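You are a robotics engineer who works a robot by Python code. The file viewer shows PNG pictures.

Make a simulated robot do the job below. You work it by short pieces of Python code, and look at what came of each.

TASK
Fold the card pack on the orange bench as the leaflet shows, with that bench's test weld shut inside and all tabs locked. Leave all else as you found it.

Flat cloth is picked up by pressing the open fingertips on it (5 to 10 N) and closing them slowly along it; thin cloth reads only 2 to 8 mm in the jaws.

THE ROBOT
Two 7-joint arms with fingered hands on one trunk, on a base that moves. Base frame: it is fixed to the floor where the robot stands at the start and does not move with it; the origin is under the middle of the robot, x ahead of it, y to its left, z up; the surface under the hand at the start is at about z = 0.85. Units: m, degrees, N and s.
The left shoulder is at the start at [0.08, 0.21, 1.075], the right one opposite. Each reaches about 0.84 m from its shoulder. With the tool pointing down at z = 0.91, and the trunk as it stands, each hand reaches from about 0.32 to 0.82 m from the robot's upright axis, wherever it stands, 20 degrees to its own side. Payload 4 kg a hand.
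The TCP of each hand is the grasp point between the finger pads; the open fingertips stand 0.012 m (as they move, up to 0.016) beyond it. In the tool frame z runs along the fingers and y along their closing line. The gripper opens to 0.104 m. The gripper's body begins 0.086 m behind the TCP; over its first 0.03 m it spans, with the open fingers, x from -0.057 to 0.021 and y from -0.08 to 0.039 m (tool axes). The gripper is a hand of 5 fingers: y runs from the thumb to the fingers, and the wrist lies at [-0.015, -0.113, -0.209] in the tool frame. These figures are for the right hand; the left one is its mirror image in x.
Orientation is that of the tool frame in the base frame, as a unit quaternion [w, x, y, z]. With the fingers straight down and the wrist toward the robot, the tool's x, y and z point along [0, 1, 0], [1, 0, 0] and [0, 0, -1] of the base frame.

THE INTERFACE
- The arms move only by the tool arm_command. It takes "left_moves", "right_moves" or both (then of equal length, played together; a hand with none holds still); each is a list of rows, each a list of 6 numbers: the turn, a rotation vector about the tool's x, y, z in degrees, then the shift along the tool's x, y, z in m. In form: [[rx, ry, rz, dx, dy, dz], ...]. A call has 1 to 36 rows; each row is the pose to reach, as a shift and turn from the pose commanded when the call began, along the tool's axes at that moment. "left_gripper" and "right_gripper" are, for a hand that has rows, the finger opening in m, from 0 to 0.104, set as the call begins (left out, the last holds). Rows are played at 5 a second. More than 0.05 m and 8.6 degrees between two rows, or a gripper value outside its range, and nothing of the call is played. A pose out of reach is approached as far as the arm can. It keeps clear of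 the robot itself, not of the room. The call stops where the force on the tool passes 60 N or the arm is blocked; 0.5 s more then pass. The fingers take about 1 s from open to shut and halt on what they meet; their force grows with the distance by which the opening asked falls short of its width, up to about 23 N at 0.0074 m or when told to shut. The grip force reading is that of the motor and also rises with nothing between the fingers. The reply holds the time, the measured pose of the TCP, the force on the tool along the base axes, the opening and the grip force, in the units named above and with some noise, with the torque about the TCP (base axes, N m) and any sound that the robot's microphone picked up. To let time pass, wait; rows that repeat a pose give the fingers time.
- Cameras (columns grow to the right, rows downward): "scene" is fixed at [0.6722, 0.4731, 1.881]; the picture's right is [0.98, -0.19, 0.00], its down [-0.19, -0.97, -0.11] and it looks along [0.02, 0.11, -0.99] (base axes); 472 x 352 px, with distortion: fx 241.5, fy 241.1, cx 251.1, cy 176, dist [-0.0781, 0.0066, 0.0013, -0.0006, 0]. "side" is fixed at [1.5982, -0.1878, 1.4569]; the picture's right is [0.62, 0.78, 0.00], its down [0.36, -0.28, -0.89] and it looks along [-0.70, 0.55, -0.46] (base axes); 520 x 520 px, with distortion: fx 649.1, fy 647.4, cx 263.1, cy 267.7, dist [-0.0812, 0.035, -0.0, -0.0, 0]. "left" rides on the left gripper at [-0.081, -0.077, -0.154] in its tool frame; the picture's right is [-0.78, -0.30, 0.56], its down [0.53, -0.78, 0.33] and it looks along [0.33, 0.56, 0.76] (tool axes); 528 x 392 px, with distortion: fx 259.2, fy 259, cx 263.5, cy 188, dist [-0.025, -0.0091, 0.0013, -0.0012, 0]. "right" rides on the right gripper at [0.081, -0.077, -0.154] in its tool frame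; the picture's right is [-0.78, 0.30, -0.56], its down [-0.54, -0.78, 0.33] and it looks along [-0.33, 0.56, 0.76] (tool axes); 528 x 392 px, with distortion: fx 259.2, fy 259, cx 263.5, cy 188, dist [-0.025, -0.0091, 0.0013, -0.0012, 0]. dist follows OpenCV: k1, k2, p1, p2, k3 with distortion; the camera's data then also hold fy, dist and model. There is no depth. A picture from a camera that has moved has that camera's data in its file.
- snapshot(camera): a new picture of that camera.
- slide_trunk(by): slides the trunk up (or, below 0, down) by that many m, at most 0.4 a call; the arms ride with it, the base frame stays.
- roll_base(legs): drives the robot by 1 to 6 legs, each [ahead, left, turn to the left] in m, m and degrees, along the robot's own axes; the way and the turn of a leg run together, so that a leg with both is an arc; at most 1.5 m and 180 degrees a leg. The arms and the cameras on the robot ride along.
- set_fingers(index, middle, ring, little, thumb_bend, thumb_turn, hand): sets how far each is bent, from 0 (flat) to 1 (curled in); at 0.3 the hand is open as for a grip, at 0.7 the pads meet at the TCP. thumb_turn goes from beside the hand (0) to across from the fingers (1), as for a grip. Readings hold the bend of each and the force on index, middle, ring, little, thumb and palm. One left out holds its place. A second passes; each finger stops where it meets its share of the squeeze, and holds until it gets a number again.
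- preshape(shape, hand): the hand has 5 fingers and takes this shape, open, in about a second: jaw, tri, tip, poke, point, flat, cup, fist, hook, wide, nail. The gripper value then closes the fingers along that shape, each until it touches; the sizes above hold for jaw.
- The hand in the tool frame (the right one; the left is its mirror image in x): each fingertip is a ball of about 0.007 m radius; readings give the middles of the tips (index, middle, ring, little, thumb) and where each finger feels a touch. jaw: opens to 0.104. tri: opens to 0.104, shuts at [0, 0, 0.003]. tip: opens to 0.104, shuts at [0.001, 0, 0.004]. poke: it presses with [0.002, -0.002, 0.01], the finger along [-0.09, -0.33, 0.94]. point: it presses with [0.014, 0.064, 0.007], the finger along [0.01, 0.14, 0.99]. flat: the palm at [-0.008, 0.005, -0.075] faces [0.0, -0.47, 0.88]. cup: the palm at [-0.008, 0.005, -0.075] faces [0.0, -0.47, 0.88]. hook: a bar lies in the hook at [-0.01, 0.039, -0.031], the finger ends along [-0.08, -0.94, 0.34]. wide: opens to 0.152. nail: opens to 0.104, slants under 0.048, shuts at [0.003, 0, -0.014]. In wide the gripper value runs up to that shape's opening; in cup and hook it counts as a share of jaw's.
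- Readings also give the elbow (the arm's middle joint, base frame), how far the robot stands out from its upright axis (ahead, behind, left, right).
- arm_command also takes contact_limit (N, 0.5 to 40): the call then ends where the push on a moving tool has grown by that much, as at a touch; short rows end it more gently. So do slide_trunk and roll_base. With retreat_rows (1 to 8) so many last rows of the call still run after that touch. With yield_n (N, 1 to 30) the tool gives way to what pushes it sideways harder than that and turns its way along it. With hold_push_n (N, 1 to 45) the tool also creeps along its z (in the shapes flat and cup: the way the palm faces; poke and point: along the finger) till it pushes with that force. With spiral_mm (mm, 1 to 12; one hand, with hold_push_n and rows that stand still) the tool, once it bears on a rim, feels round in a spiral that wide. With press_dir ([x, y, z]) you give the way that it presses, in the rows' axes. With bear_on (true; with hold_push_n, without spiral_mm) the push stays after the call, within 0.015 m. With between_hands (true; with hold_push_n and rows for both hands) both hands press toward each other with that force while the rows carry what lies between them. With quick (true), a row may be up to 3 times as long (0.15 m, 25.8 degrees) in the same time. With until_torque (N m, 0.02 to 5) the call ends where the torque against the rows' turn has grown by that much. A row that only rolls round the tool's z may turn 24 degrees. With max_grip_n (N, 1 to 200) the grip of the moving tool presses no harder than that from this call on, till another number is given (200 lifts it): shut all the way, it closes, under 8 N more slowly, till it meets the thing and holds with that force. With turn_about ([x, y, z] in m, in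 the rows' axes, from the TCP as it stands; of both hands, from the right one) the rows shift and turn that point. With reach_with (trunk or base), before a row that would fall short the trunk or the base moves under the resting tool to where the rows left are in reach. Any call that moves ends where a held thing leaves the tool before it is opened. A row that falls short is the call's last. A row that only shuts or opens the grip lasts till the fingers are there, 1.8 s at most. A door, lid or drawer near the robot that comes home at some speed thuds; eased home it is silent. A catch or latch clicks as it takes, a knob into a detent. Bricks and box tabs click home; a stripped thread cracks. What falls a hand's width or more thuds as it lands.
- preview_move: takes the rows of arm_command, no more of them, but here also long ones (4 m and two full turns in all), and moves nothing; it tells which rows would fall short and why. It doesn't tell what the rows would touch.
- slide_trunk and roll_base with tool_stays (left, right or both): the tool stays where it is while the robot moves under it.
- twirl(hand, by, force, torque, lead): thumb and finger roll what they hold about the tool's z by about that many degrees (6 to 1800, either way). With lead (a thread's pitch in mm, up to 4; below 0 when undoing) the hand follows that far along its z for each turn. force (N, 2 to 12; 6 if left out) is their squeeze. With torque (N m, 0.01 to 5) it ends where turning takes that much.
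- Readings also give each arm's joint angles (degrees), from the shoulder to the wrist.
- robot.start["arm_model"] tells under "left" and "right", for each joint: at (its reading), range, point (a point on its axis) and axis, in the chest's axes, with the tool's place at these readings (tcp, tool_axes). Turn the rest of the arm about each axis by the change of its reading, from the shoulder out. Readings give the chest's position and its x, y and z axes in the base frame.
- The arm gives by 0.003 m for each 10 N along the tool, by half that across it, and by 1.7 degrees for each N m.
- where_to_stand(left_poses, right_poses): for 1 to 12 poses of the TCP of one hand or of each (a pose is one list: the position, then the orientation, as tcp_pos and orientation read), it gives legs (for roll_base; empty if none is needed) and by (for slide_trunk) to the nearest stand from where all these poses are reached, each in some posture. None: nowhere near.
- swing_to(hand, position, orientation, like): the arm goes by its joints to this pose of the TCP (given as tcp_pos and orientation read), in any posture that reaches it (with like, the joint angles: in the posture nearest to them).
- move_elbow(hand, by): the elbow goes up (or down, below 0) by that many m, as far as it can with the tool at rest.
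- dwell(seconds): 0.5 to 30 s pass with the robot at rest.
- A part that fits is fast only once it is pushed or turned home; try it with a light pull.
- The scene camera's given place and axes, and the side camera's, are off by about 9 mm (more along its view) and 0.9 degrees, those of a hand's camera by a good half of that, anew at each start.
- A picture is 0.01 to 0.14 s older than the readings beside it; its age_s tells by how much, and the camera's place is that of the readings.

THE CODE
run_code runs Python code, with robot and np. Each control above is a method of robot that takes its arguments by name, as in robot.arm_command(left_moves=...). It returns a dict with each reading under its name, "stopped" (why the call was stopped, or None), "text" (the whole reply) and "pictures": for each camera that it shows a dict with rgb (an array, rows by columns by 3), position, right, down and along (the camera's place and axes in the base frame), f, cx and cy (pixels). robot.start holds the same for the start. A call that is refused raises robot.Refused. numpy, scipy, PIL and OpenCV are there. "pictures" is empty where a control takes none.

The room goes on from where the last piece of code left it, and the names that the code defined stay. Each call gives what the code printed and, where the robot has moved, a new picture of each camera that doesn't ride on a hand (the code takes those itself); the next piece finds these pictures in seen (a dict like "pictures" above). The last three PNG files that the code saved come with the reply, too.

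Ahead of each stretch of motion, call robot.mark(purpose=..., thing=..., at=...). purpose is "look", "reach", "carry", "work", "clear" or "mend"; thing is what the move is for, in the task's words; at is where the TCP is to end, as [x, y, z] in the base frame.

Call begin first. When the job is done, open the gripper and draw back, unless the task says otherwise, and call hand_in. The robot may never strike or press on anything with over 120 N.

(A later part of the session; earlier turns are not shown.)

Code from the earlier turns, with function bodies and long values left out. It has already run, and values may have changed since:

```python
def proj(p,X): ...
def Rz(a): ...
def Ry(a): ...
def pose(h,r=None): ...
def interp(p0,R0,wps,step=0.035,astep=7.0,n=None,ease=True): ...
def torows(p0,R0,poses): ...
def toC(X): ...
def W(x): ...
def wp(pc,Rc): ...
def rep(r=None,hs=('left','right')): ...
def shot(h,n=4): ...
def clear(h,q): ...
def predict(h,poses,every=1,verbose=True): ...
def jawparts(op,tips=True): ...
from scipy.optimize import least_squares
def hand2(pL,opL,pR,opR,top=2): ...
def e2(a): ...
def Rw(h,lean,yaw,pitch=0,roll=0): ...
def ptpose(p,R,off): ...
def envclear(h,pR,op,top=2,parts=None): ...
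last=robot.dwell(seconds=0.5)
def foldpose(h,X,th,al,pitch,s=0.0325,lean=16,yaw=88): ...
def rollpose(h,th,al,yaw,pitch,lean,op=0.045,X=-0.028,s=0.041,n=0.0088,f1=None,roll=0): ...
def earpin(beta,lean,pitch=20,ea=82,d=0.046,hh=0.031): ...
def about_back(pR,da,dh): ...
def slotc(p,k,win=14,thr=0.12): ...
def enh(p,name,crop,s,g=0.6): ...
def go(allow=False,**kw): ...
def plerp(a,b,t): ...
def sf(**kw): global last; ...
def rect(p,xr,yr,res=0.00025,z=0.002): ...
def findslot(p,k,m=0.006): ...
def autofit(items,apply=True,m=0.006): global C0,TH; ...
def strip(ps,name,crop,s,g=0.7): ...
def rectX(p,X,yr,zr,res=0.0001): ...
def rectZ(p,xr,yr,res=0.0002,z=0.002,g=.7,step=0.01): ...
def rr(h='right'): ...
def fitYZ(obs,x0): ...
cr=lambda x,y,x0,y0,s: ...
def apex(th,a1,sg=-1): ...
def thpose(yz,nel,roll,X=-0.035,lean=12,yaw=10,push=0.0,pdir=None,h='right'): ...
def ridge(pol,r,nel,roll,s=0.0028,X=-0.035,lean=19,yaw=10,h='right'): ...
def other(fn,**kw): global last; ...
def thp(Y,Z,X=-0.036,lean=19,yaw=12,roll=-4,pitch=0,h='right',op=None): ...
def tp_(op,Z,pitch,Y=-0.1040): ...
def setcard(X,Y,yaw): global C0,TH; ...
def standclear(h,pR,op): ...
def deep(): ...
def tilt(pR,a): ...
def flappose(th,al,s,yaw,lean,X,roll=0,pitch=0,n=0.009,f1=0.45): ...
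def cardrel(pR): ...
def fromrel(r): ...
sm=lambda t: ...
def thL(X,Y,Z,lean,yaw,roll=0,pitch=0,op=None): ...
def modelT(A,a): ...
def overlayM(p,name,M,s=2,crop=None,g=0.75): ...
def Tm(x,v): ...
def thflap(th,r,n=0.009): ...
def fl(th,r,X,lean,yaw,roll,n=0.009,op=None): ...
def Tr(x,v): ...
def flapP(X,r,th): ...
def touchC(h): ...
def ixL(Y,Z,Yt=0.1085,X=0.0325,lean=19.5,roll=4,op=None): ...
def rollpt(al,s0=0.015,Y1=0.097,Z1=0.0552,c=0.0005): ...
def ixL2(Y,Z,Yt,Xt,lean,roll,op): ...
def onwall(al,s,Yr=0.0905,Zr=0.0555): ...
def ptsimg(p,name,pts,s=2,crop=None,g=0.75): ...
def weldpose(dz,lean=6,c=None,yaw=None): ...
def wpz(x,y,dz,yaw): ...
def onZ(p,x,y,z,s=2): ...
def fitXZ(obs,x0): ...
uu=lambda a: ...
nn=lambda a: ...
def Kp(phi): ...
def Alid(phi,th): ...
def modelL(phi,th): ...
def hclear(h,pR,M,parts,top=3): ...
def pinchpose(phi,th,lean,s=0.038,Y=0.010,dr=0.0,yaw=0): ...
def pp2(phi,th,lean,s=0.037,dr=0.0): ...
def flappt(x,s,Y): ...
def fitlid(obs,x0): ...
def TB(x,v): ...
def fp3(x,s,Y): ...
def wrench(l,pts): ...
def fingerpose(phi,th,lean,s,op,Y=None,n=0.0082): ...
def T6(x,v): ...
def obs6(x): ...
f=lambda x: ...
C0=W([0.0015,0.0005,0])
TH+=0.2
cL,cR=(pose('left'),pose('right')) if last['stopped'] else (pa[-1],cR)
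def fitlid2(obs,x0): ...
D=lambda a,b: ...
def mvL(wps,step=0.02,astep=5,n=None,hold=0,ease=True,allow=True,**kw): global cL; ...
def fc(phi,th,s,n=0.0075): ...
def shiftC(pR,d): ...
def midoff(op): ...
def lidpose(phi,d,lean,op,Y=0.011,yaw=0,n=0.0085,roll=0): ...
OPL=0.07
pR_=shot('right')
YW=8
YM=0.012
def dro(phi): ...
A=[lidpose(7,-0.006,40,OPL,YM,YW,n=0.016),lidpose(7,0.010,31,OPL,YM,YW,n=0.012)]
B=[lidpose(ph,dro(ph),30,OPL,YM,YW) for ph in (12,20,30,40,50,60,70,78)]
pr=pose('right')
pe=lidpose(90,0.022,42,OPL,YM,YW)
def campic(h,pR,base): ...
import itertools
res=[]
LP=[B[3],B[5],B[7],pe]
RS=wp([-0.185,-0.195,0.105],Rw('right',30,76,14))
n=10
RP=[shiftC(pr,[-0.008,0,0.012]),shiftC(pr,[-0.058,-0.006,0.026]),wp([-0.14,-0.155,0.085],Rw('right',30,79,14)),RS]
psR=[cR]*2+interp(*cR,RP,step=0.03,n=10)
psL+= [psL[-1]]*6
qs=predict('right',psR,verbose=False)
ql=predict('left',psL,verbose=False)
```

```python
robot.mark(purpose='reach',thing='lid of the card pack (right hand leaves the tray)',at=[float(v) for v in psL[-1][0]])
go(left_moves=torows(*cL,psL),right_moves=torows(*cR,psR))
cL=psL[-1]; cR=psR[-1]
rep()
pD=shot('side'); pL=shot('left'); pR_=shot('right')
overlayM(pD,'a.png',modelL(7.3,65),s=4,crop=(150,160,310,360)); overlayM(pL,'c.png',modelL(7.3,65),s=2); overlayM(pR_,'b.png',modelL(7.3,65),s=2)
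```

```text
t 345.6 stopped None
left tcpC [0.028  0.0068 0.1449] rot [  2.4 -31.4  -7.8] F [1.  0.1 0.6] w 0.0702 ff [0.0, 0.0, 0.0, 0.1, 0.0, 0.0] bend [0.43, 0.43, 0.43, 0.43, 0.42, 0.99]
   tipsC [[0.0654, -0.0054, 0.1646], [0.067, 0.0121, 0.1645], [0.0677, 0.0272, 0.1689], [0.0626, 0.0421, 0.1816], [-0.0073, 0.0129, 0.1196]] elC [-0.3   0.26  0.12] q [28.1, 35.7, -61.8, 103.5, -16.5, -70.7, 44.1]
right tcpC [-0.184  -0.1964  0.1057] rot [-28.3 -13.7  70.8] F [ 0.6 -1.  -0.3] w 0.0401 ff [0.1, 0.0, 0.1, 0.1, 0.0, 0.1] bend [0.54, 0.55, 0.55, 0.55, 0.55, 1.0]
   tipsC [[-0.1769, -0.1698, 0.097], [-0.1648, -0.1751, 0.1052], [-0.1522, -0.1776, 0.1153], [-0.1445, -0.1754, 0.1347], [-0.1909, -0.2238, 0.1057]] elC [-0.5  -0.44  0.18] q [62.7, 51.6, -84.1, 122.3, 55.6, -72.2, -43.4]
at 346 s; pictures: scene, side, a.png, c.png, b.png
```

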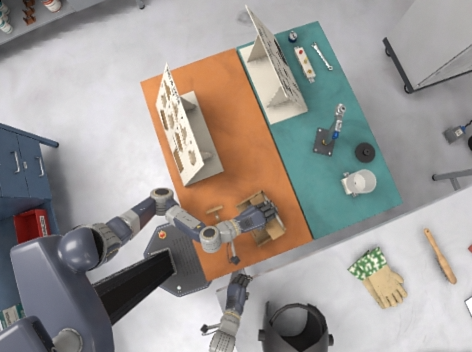

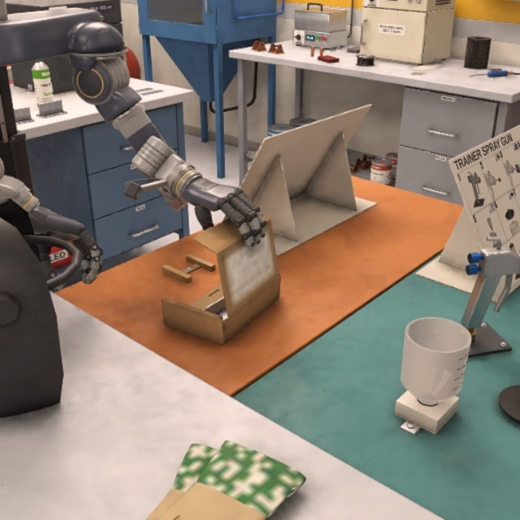

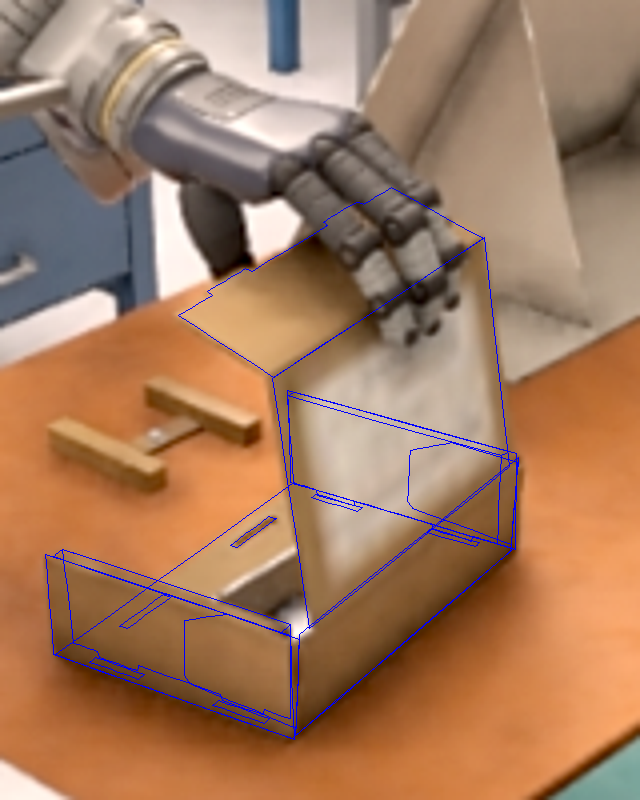

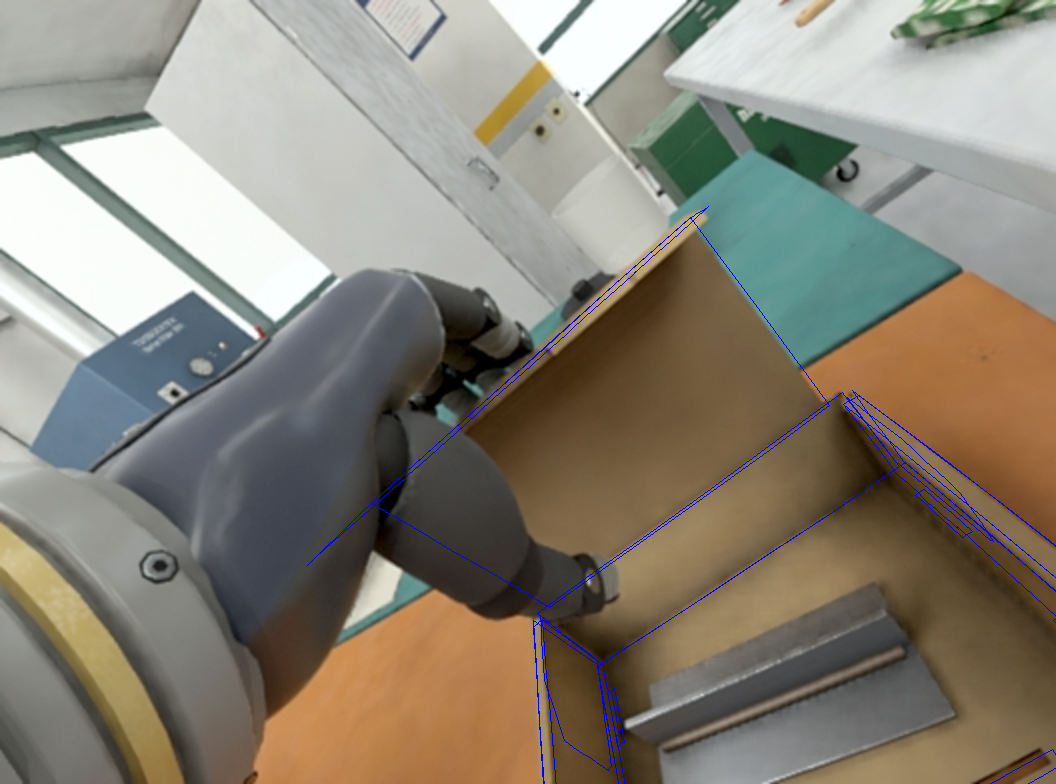

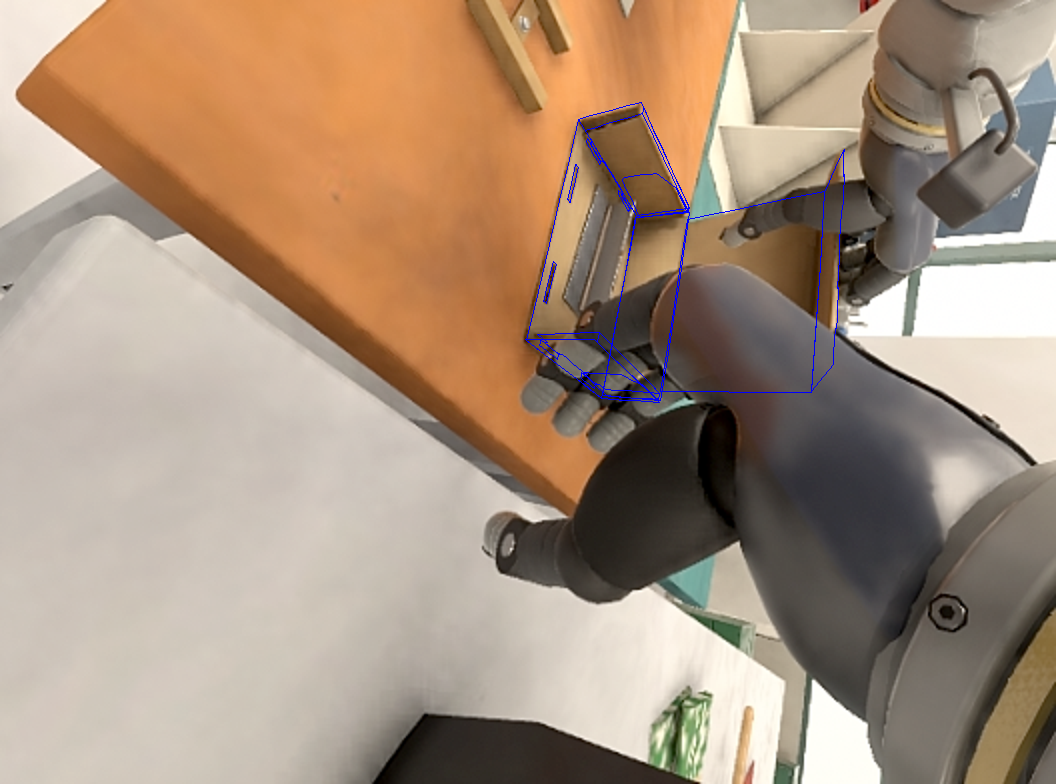

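```python
wps=[lidpose(ph,dro(ph)+0.001,30,OPL,YM,YW) for ph in (9,15,22,30,38,46,54)]
robot.mark(purpose='work',thing='lid of the card pack',at=[float(v) for v in wps[-1][0]])
mvL(wps,step=0.011)
rep(hs=('left',))
pD=shot('side'); pL=shot('left'); pR_=shot('right')
overlayM(pD,'a.png',modelL(54,65),s=4,crop=(130,180,310,360)); overlayM(pL,'c.png',modelL(54,65),s=2); overlayM(pR_,'b.png',modelL(54,65),s=4,crop=(230,20,430,220))
```

```text
t 347.9 stopped None
left tcpC [-0.0458  0.0081  0.1025] rot [  1.8 -30.2  -7.8] F [ 0.9 -0.   2.2] w 0.0702 ff [1.9, 0.1, 0.0, 0.0, 0.1, 0.1] bend [0.44, 0.43, 0.43, 0.43, 0.42, 0.99]
   tipsC [[-0.0088, -0.0031, 0.1189], [-0.0063, 0.0135, 0.1212], [-0.0055, 0.0286, 0.1255], [-0.0103, 0.0436, 0.1382], [-0.0815, 0.0141, 0.0779]] elC [-0.39  0.26  0.08] q [38.0, 18.1, -73.4, 112.7, -29.5, -69.1, 42.9]
   touch [[-0.0071, 0.0375, 0.0056], None, None, None, None]
at 348 s; pictures: scene, side, a.png, c.png, b.png
```

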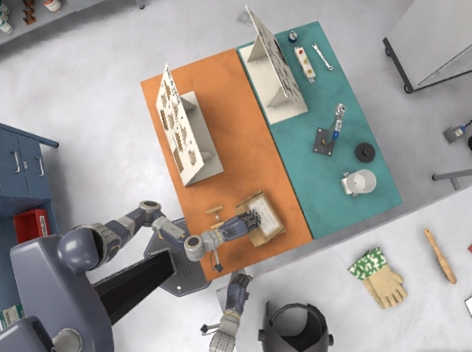

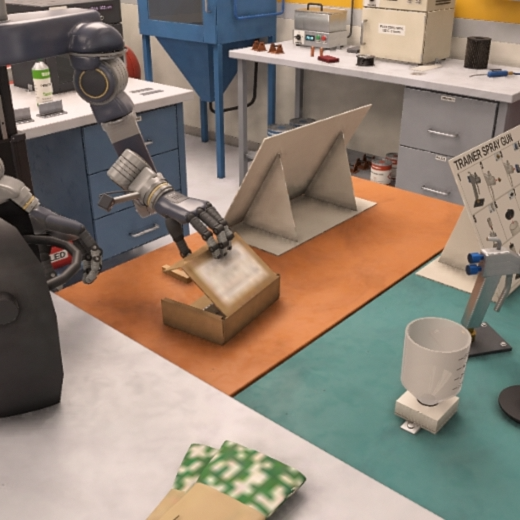

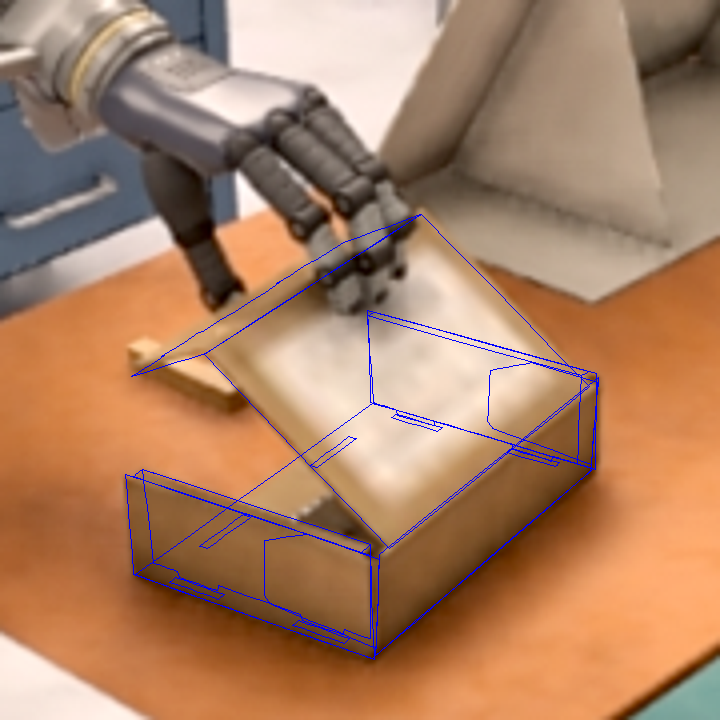

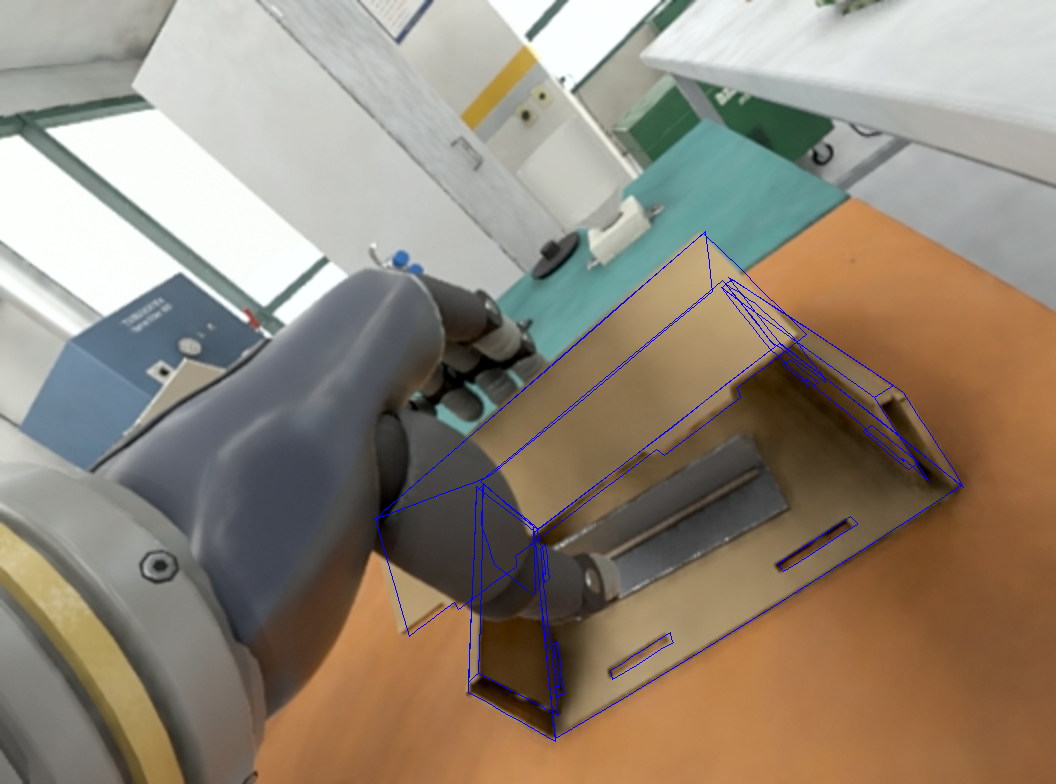

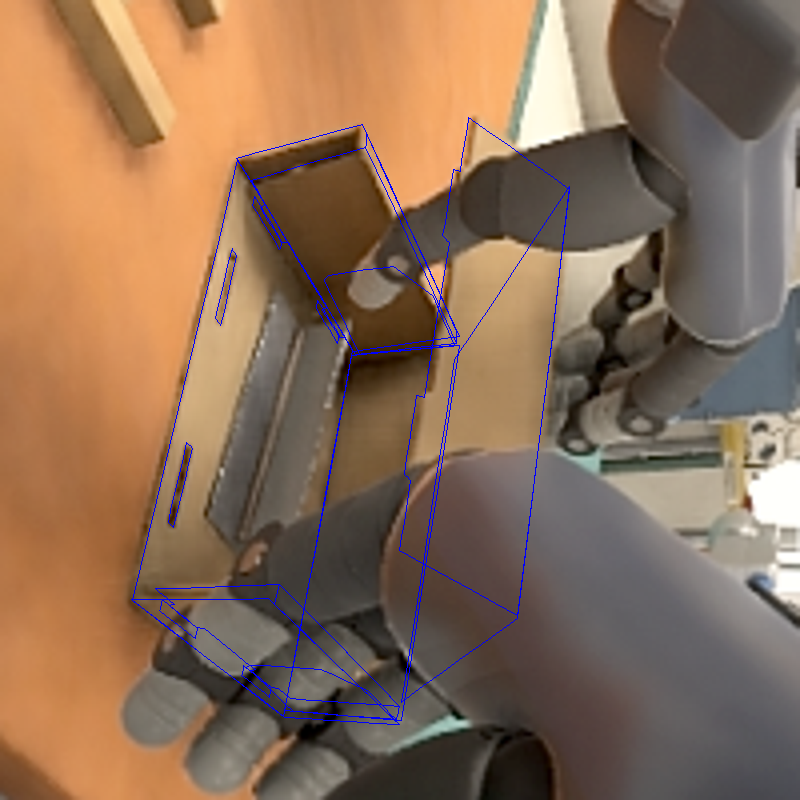

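```python
for ph,lean in ((76,30),(78,30),(80,30),(80,34),(82,34)):
    p=lidpose(ph,dro(ph)+0.001,lean,OPL,YM,YW); K=Kp(ph)
    out=[]
    for y in (-0.0437,-0.03,-0.025,-0.02,-0.015,-0.008):
        t=toC(p[0]+p[1]@np.array([0.002,y,0.003])); d=t[[0,2]]-K; L=np.linalg.norm(d)
        ang=np.degrees(np.arctan2(-d[0],d[1]))%360; th=ang+np.degrees(np.arcsin(0.009/L))-ph
        out.append((y,round(th,1),round(np.sqrt(L*L-0.009**2),3),round(t[1],3)))
    print(ph,lean,[tuple(float(v) for v in o) for o in out])
```

```text
76 30 [(-0.0437, 59.1, 0.065, 0.015), (-0.03, 63.0, 0.051, 0.013), (-0.025, 65.0, 0.046, 0.012), (-0.02, 67.5, 0.041, 0.012), (-0.015, 70.6, 0.036, 0.011), (-0.008, 76.6, 0.029, 0.01)]
78 30 [(-0.0437, 56.7, 0.064, 0.015), (-0.03, 60.6, 0.051, 0.013), (-0.025, 62.6, 0.046, 0.012), (-0.02, 65.0, 0.041, 0.012), (-0.015, 68.1, 0.036, 0.011), (-0.008, 74.2, 0.029, 0.01)]
80 30 [(-0.0437, 54.3, 0.064, 0.015), (-0.03, 58.1, 0.05, 0.013), (-0.025, 60.1, 0.045, 0.012), (-0.02, 62.5, 0.04, 0.012), (-0.015, 65.6, 0.035, 0.011), (-0.008, 71.6, 0.028, 0.01)]
80 34 [(-0.0437, 59.5, 0.064, 0.015), (-0.03, 63.6, 0.051, 0.013), (-0.025, 65.6, 0.046, 0.012), (-0.02, 68.2, 0.041, 0.012), (-0.015, 71.4, 0.036, 0.011), (-0.008, 77.6, 0.029, 0.01)]
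82 34 [(-0.0437, 57.1, 0.064, 0.015), (-0.03, 61.1, 0.05, 0.013), (-0.025, 63.2, 0.045, 0.012), (-0.02, 65.7, 0.04, 0.012), (-0.015, 68.9, 0.035, 0.011), (-0.008, 75.2, 0.028, 0.01)]
at 348 s; pictures: none, as the robot has not moved
```

```python
wps=[lidpose(ph,dro(ph)+0.001,30,OPL,YM,YW) for ph in (62,70,78)]
robot.mark(purpose='work',thing='lid of the card pack',at=[float(v) for v in wps[-1][0]])
mvL(wps,step=0.011)
rr('left')
pL=shot('left'); pR_=shot('right')
overlayM(pL,'c.png',modelL(78,65),s=2); overlayM(pR_,'b.png',modelL(78,65),s=4,crop=(230,20,430,220))
```

```text
t 349.4 left tcp [-0.062   0.0064  0.066 ] F [-0.   0.4  1. ] ff [1.4, 0.1, 0.0, 0.1, 0.0, 0.1] bend [0.44, 0.43, 0.43, 0.43, 0.42, 0.99] w 0.0701
  tips [[-0.0258, -0.0057, 0.0827], [-0.0225, 0.0118, 0.0847], [-0.0217, 0.027, 0.089], [-0.0265, 0.0419, 0.1017], [-0.0978, 0.0125, 0.0415]]
  touch [[-0.0063, 0.0372, 0.0083], None, None, None, None]
at 349 s; pictures: scene, side, c.png, b.png
```

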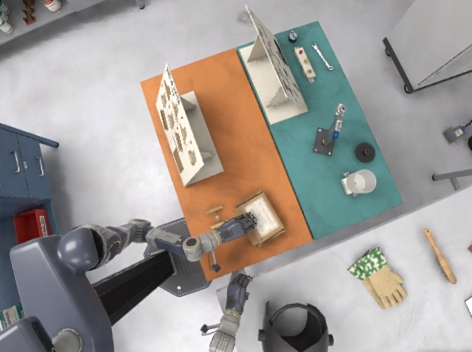

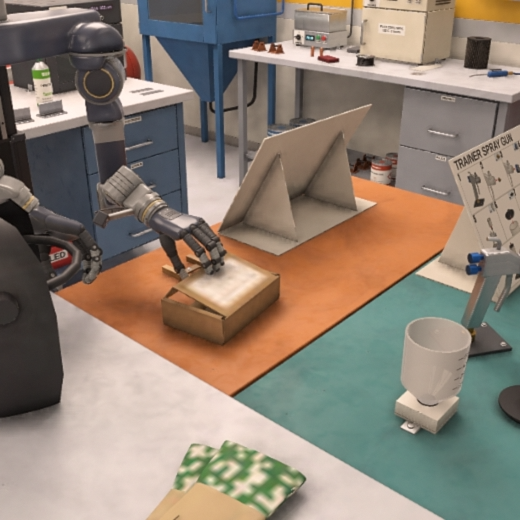

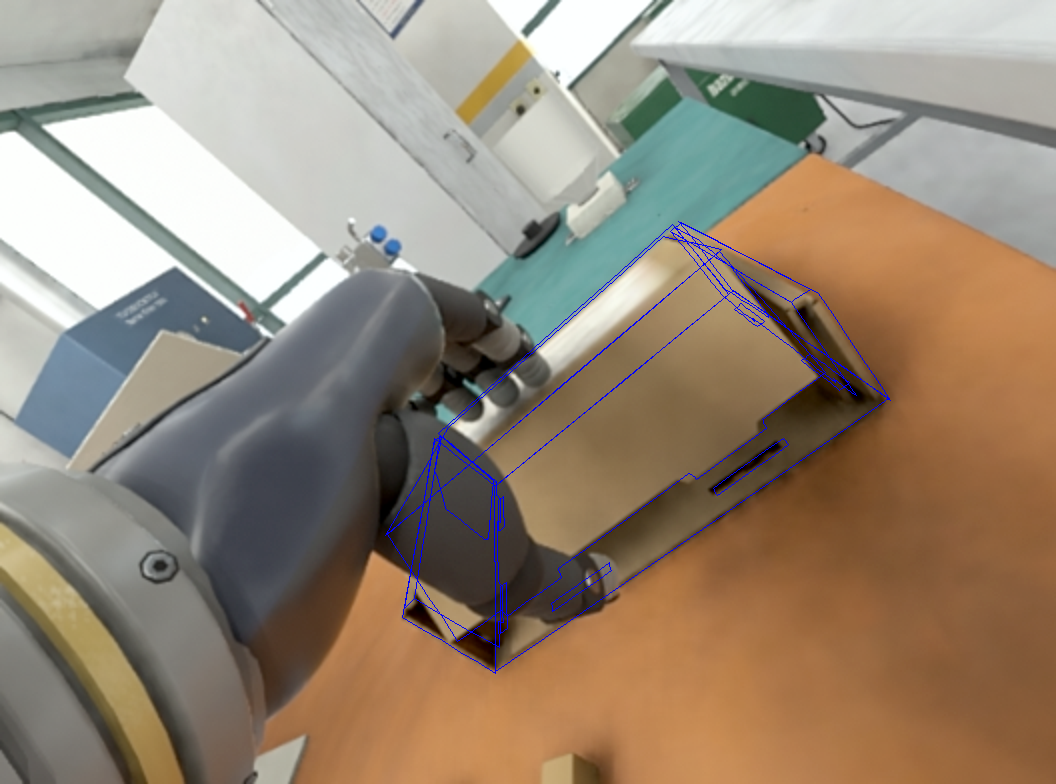

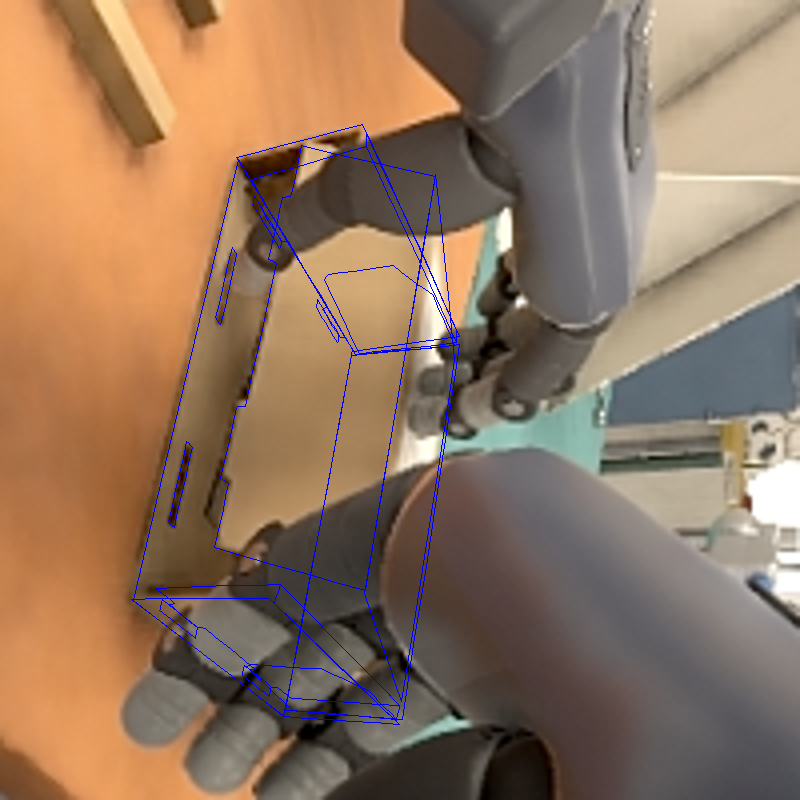

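```python
robot.mark(purpose='work',thing='front flap of the lid',at=[float(v) for v in cL[0]])
sf(hand='left',thumb_bend=0.66)
rr('left'); print(np.round(last['left_fingertips'],4).tolist())
pL=shot('left'); pR_=shot('right')
overlayM(pL,'c.png',modelL(78,71),s=4,crop=(180,100,460,350)); overlayM(pR_,'b.png',modelL(78,71),s=4,crop=(230,20,430,220))
```

```text
t 350.6 left tcp [-0.0622  0.0063  0.0663] F [-0.1 -0.3  0.2] ff [1.0, 0.3, 0.0, 0.0, 1.1, 0.0] bend [0.42, 0.42, 0.43, 0.43, 0.66, 1.0] w 0.0448
  tips [[-0.0235, -0.0054, 0.0855], [-0.022, 0.0115, 0.0854], [-0.0219, 0.0268, 0.0893], [-0.0267, 0.0418, 0.102], [-0.0741, 0.0065, 0.0541]]
  touch [[-0.0064, 0.0391, 0.0082], None, None, None, [0.003, -0.015, 0.0119]]
[[-0.0057, 0.0443, 0.0029], [0.0112, 0.0432, 0.0037], [0.0267, 0.0431, 0.0003], [0.0418, 0.0433, -0.0131], [-0.002, -0.0163, 0.0045]]
at 351 s; pictures: scene, side, c.png, b.png
```

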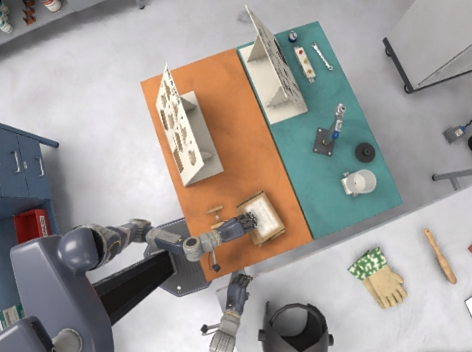

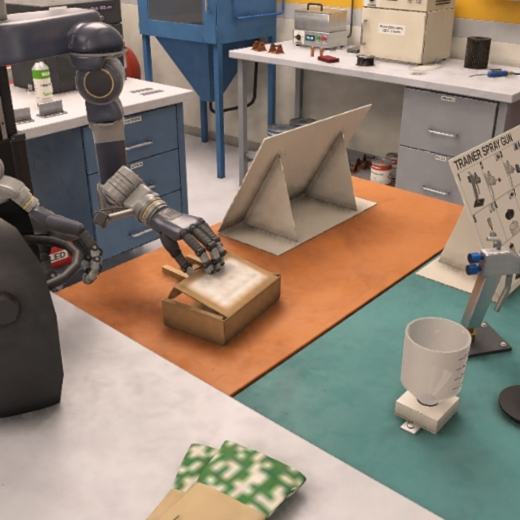

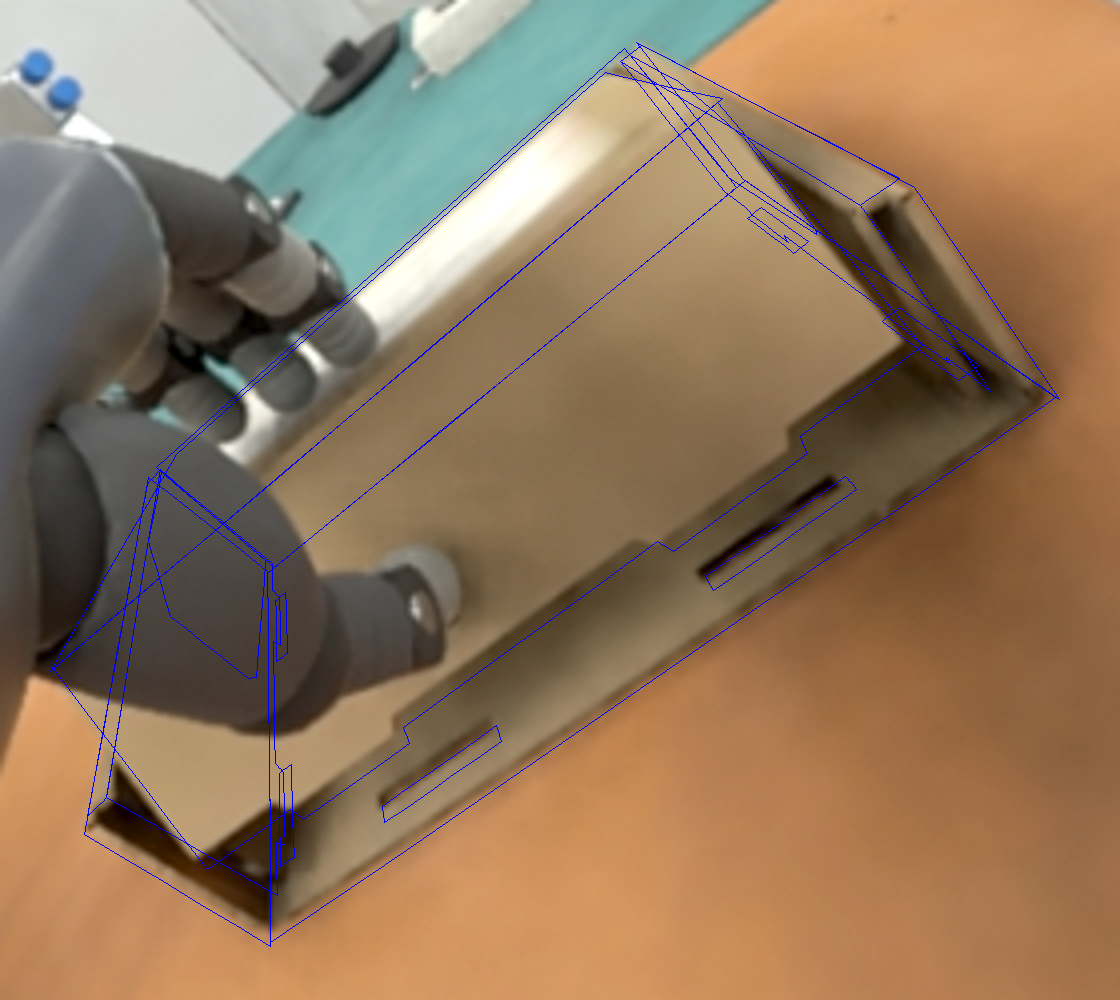

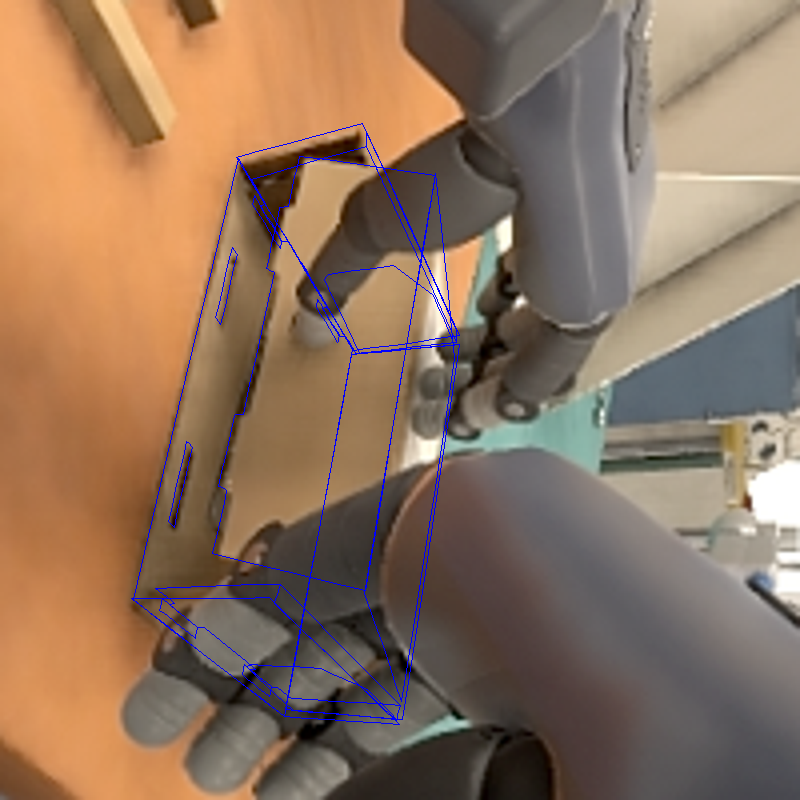

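```python
enh(pL,'c.png',(260,160,460,340),6,0.7); enh(pR_,'b.png',(250,45,340,185),8,0.7)
pD=shot('side'); overlayM(pD,'a.png',modelL(78,71),s=6,crop=(150,230,300,360))
```

```text
at 351 s; pictures: c.png, b.png, a.png
```

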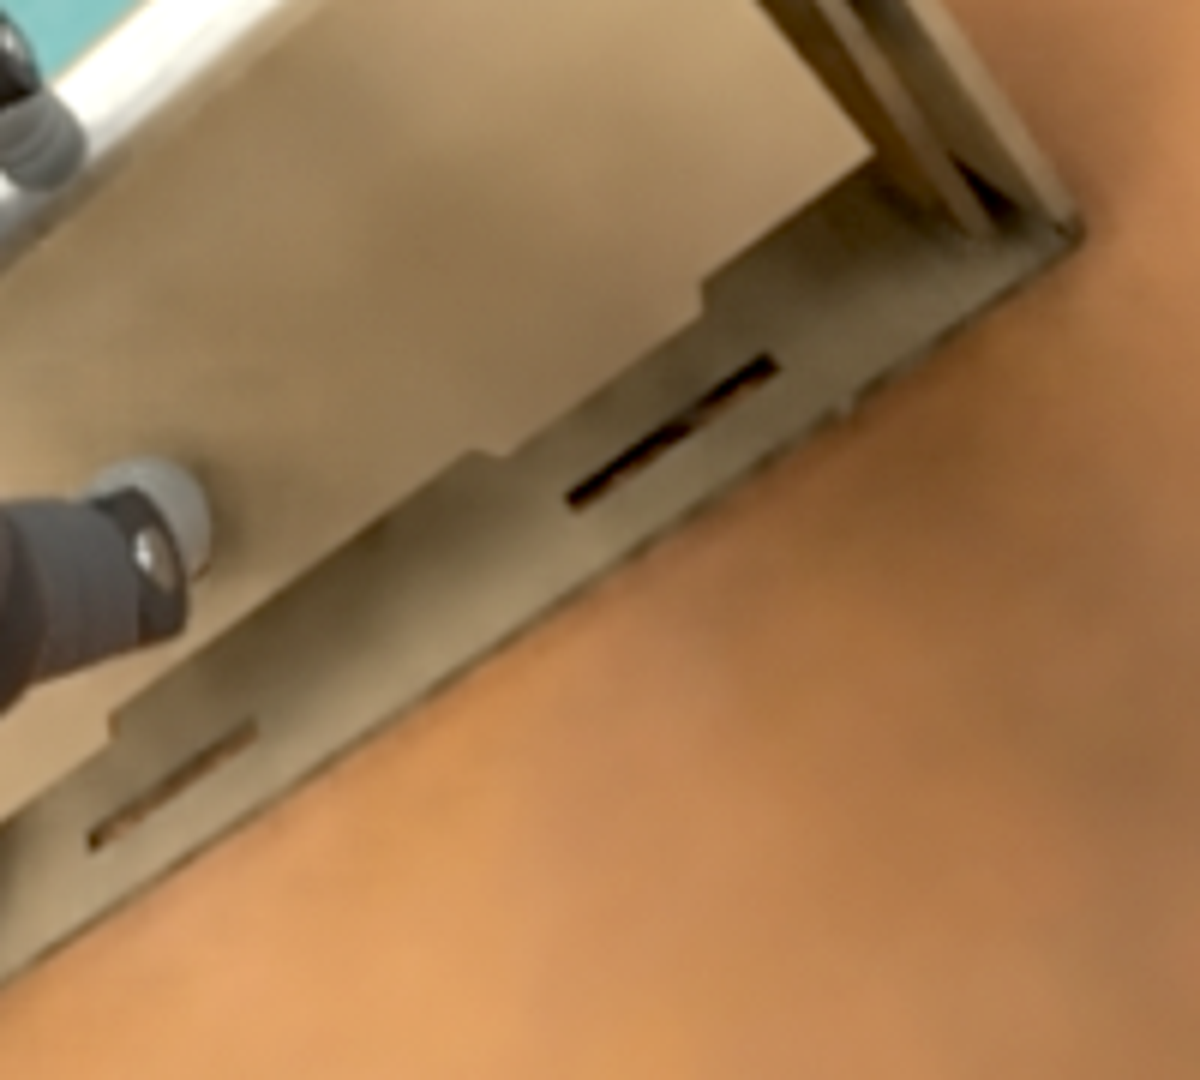

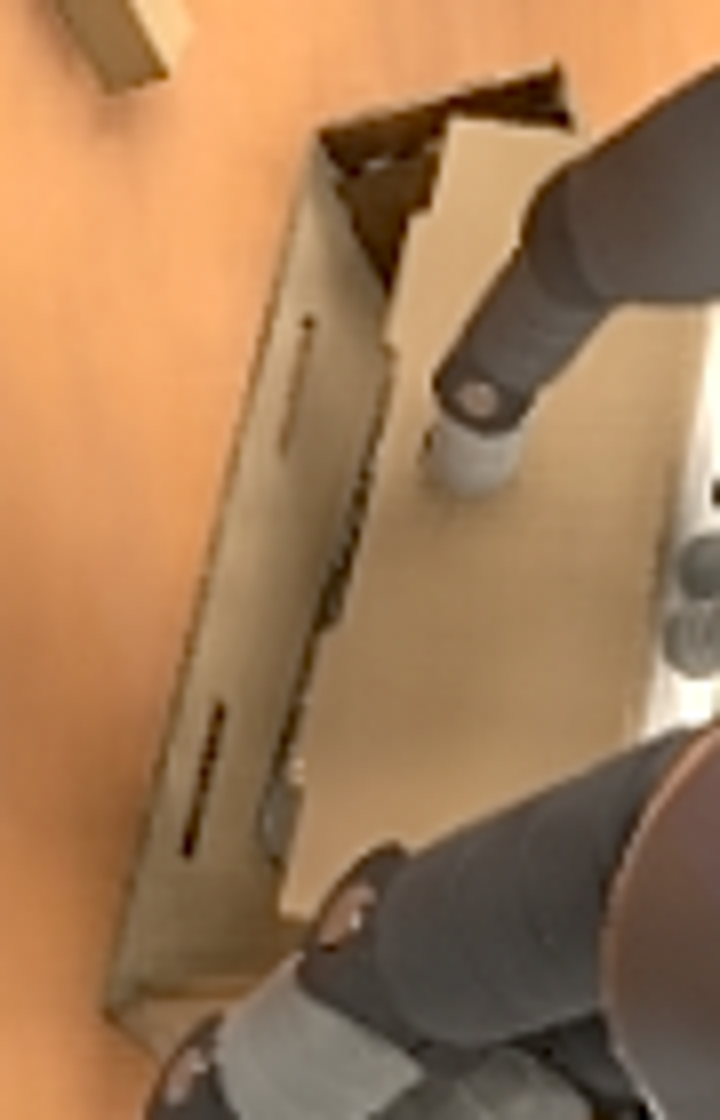

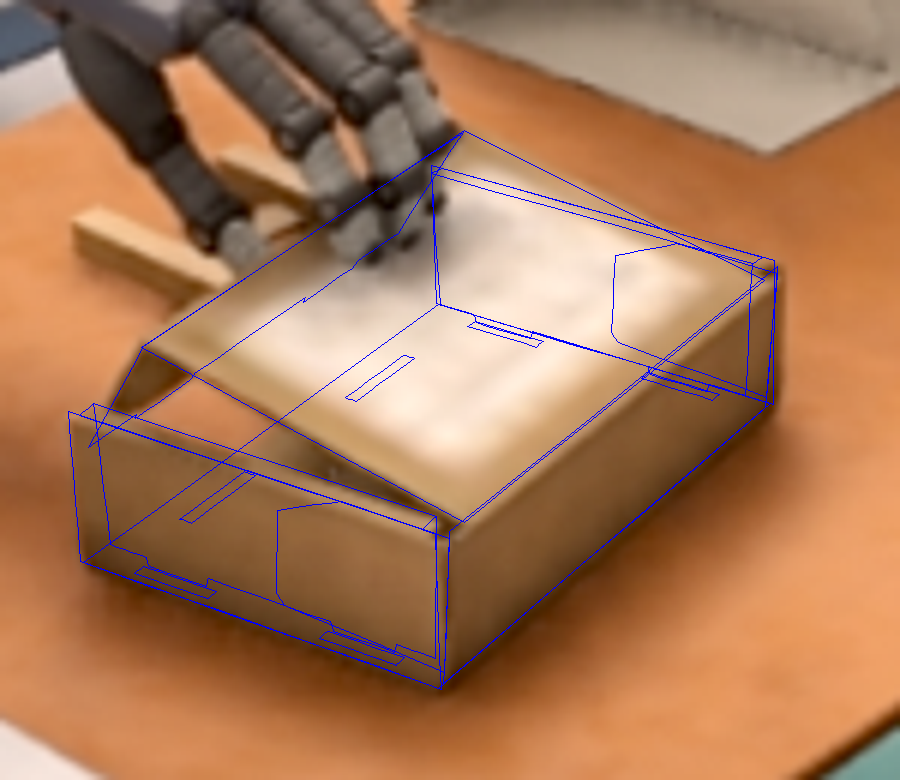

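```python
def jointfit(base,flap,x0):
    def T(x,p): return W(np.array([x[0],x[1],0])+Rz(x[2])@np.array(p))
    def fp(x,s,Y): q=Kp(x[3])+s*uu(x[3]+x[4]); return [q[0],Y,q[1]]
    f=lambda x:np.concatenate([proj(p,T(x,P))[0]-[u,v] for p,P,u,v in base]+[proj(p,T(x,fp(x,s,Y)))[0]-[u,v] for p,s,Y,u,v in flap])
    s=least_squares(f,x0,x_scale=[.001,.001,1,1,1]); print(s.x.round(4),s.fun.round(1)); return s.x
cl=lambda x,y:cr(x,y,260,160,6); cb=lambda x,y:cr(x,y,250,45,8)
base=[(pL,[-0.0542,-0.062,0.002],*cl(772,360)),(pL,[-0.0542,-0.028,0.002],*cl(570,504)),(pL,[-0.0542,0.028,0.002],*cl(254,725)),(pL,[-0.0542,0.062,0.002],*cl(90,845)),(pL,[-0.0665,-0.098,0.001],*cl(1082,232)),
      (pR_,[-0.0542,-0.062,0.002],*cb(187,856)),(pR_,[-0.0542,-0.028,0.002],*cb(220,702)),(pR_,[-0.0542,0.028,0.002],*cb(284,455)),(pR_,[-0.0542,0.062,0.002],*cb(310,316)),(pR_,[-0.0665,0.098,0.001],*cb(315,132)),(pR_,[-0.0665,-0.098,0.001],*cb(106,1010))]
flap=[(pL,0.052,-0.084,*cl(876,152)),(pL,0.055,-0.059,*cl(703,317)),(pL,0.055,-0.031,*cl(506,459)),(pL,0.055,0.031,*cl(112,738)),(pR_,0.052,0.084,*cb(450,118)),(pR_,0.055,0.059,*cb(412,214)),(pR_,0.055,0.031,*cb(383,343)),(pR_,0.055,-0.031,*cb(320,630)),(pR_,0.052,-0.084,*cb(280,910))]
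x=jointfit(base,flap,[0,0,0,78,71])
# triangulate tab corners and slot ends
for a,b in ((1,6),(0,5),(2,7),(3,8)):
    pass
```

```text
[ 0.0037  0.0008 -0.3625 77.7685 69.6059] [ 0.7 -0.7 -0.4  0.1  0.5 -0.1 -0.5 -0.2 -0.2  0.6  0.7 -0.6  1.2 -1.1
  0.3 -0.8  1.1 -0.7  0.9 -0.3  0.7 -1.2  0.3 -0.2  0.7 -0.9  0.4 -0.4
  0.9  0.3  0.2 -0.2  0.2  0.5  0.4 -0.4  0.3 -0.  -0.1 -0.6]
at 351 s; pictures: none, as the robot has not moved
```

```python
C0=np.array(C0,float); C0[:2]=C0[:2]+(Rz(TH)@np.array([x[0],x[1],0]))[:2]; TH=TH+x[2]
print(C0,TH,toC(cL[0]),toC(pose('left')[0]))
phi0,th0=x[3],x[4]
oF=np.array([0.003,0.0437,0.0033]); oT=np.array([-0.002,-0.0163,0.0045])
F0=toC(cL[0]+cL[1]@oF); T0=toC(cL[0]+cL[1]@oT); K=Kp(phi0)
dF=-(F0[[0,2]]-K)@uu(phi0); nF=(F0[[0,2]]-K)@nn(phi0); nT=(T0[[0,2]]-K)@nn(phi0+th0); sT=(T0[[0,2]]-K)@uu(phi0+th0)
print(F0,T0,dF,nF,nT,sT)
from scipy.optimize import brentq
RL0=Rz(-TH)@cL[1]
def cornerpose(phi,th,d=None,dn=0.0):
    K=Kp(phi); F=K-(d or dF)*uu(phi)+(nF-dn)*nn(phi)
    def P(a): return ptpose([F[0],F0[1],F[1]],Ry(-a)@RL0,oF)
    def g(a): p=P(a); return (toC(p[0]+p[1]@oT)[[0,2]]-K)@nn(phi+th)-nT
    a=brentq(g,-10,50); p=P(a); s=(toC(p[0]+p[1]@oT)[[0,2]]-K)@uu(phi+th)
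    tab=K+0.055*uu(phi+th)
    print('phi %.1f th %.1f rot %.1f s %.3f tab'%(phi,th,a,s),tab.round(4),'tcp',toC(p[0]).round(4))
    return p
wps=[cornerpose(81,74),cornerpose(84,78),cornerpose(87,81.5)]
cornerpose(89.3,84); cornerpose(89.3,87)
predict('left',wps)
print(hand2(wps[-1],OPL,pose('right'),0.04))
```

```text
[0.7009 0.4246 0.8003] 20.38084410553309 [-0.0658  0.0058  0.0645] [-0.0659  0.005   0.0663]
[-0.0263  0.0029  0.0835] [-0.0778  0.006   0.0524] 0.018257114784487563 0.00790202810363316 0.012232218784363879 0.04017460080378986
phi 81.0 th 74.0 rot 6.5 s 0.041 tab [-0.0703  0.0232] tcp [-0.0649  0.0058  0.0546]
phi 84.0 th 78.0 rot 12.6 s 0.041 tab [-0.0648  0.0146] tcp [-0.0633  0.0058  0.0457]
phi 87.0 th 81.5 rot 18.4 s 0.042 tab [-0.0593  0.0068] tcp [-0.0612  0.0058  0.0371]
phi 89.3 th 84.0 rot 22.7 s 0.043 tab [-0.0549  0.0013] tcp [-0.0592  0.0058  0.0309]
phi 89.3 th 87.0 rot 25.2 s 0.043 tab [-0.052   0.0011] tcp [-0.0578  0.0058  0.0296]
0 [-0.065  0.006  0.055] err 0.000 0.0 [ 46. -11. -66. 108. -51. -38.  36.] [(np.float64(0.122), 'cam', 'white'), (np.float64(0.189), 'wrist', 'white')]
1 [-0.063  0.006  0.046] err 0.000 0.0 [ 45. -17. -61. 104. -68. -25.  48.] [(np.float64(0.109), 'cam', 'white'), (np.float64(0.177), 'wrist', 'white')]
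2 [-0.061  0.006  0.037] err 0.000 0.0 [ 36. -16. -53.  99. -93. -23.  76.] [(np.float64(0.101), 'cam', 'white'), (np.float64(0.168), 'wrist', 'white')]
[(0.076, 'cam', 'idx_up'), (0.089, 'cam', 'mid_up')]
at 351 s; pictures: none, as the robot has not moved
```

```python
robot.mark(purpose='work',thing='lid and front flap of the card pack',at=[float(v) for v in wps[-1][0]])
mvL(wps,step=0.008,astep=4)
rep(hs=('left',))
pL=shot('left'); pR_=shot('right')
overlayM(pL,'a.png',modelL(87,81.5),s=4,crop=(180,80,460,330)); enh(pL,'c.png',(240,130,440,310),6,0.7); enh(pR_,'b.png',(250,45,340,185),8,0.7)
```

```text
t 352.9 stopped None
left tcpC [-0.0621  0.0039  0.0371] rot [  3.6 -48.7  -6.8] F [-1.4  1.1  1. ] w 0.0476 ff [1.0, 0.0, 0.1, 0.1, 1.1, 0.1] bend [0.43, 0.43, 0.43, 0.43, 0.62, 1.0]
   tipsC [[-0.033, -0.0078, 0.0661], [-0.0303, 0.0091, 0.0667], [-0.0316, 0.0247, 0.0718], [-0.0404, 0.0396, 0.0823], [-0.0726, 0.0069, 0.0195]] elC [-0.57  0.15  0.09] q [43.0, -19.9, -56.8, 98.7, -100.8, -20.1, 79.4]
   touch [[-0.0067, 0.0376, 0.0066], None, None, None, [0.0059, -0.0221, 0.0134]]
at 353 s; pictures: scene, side, a.png, c.png, b.png
```

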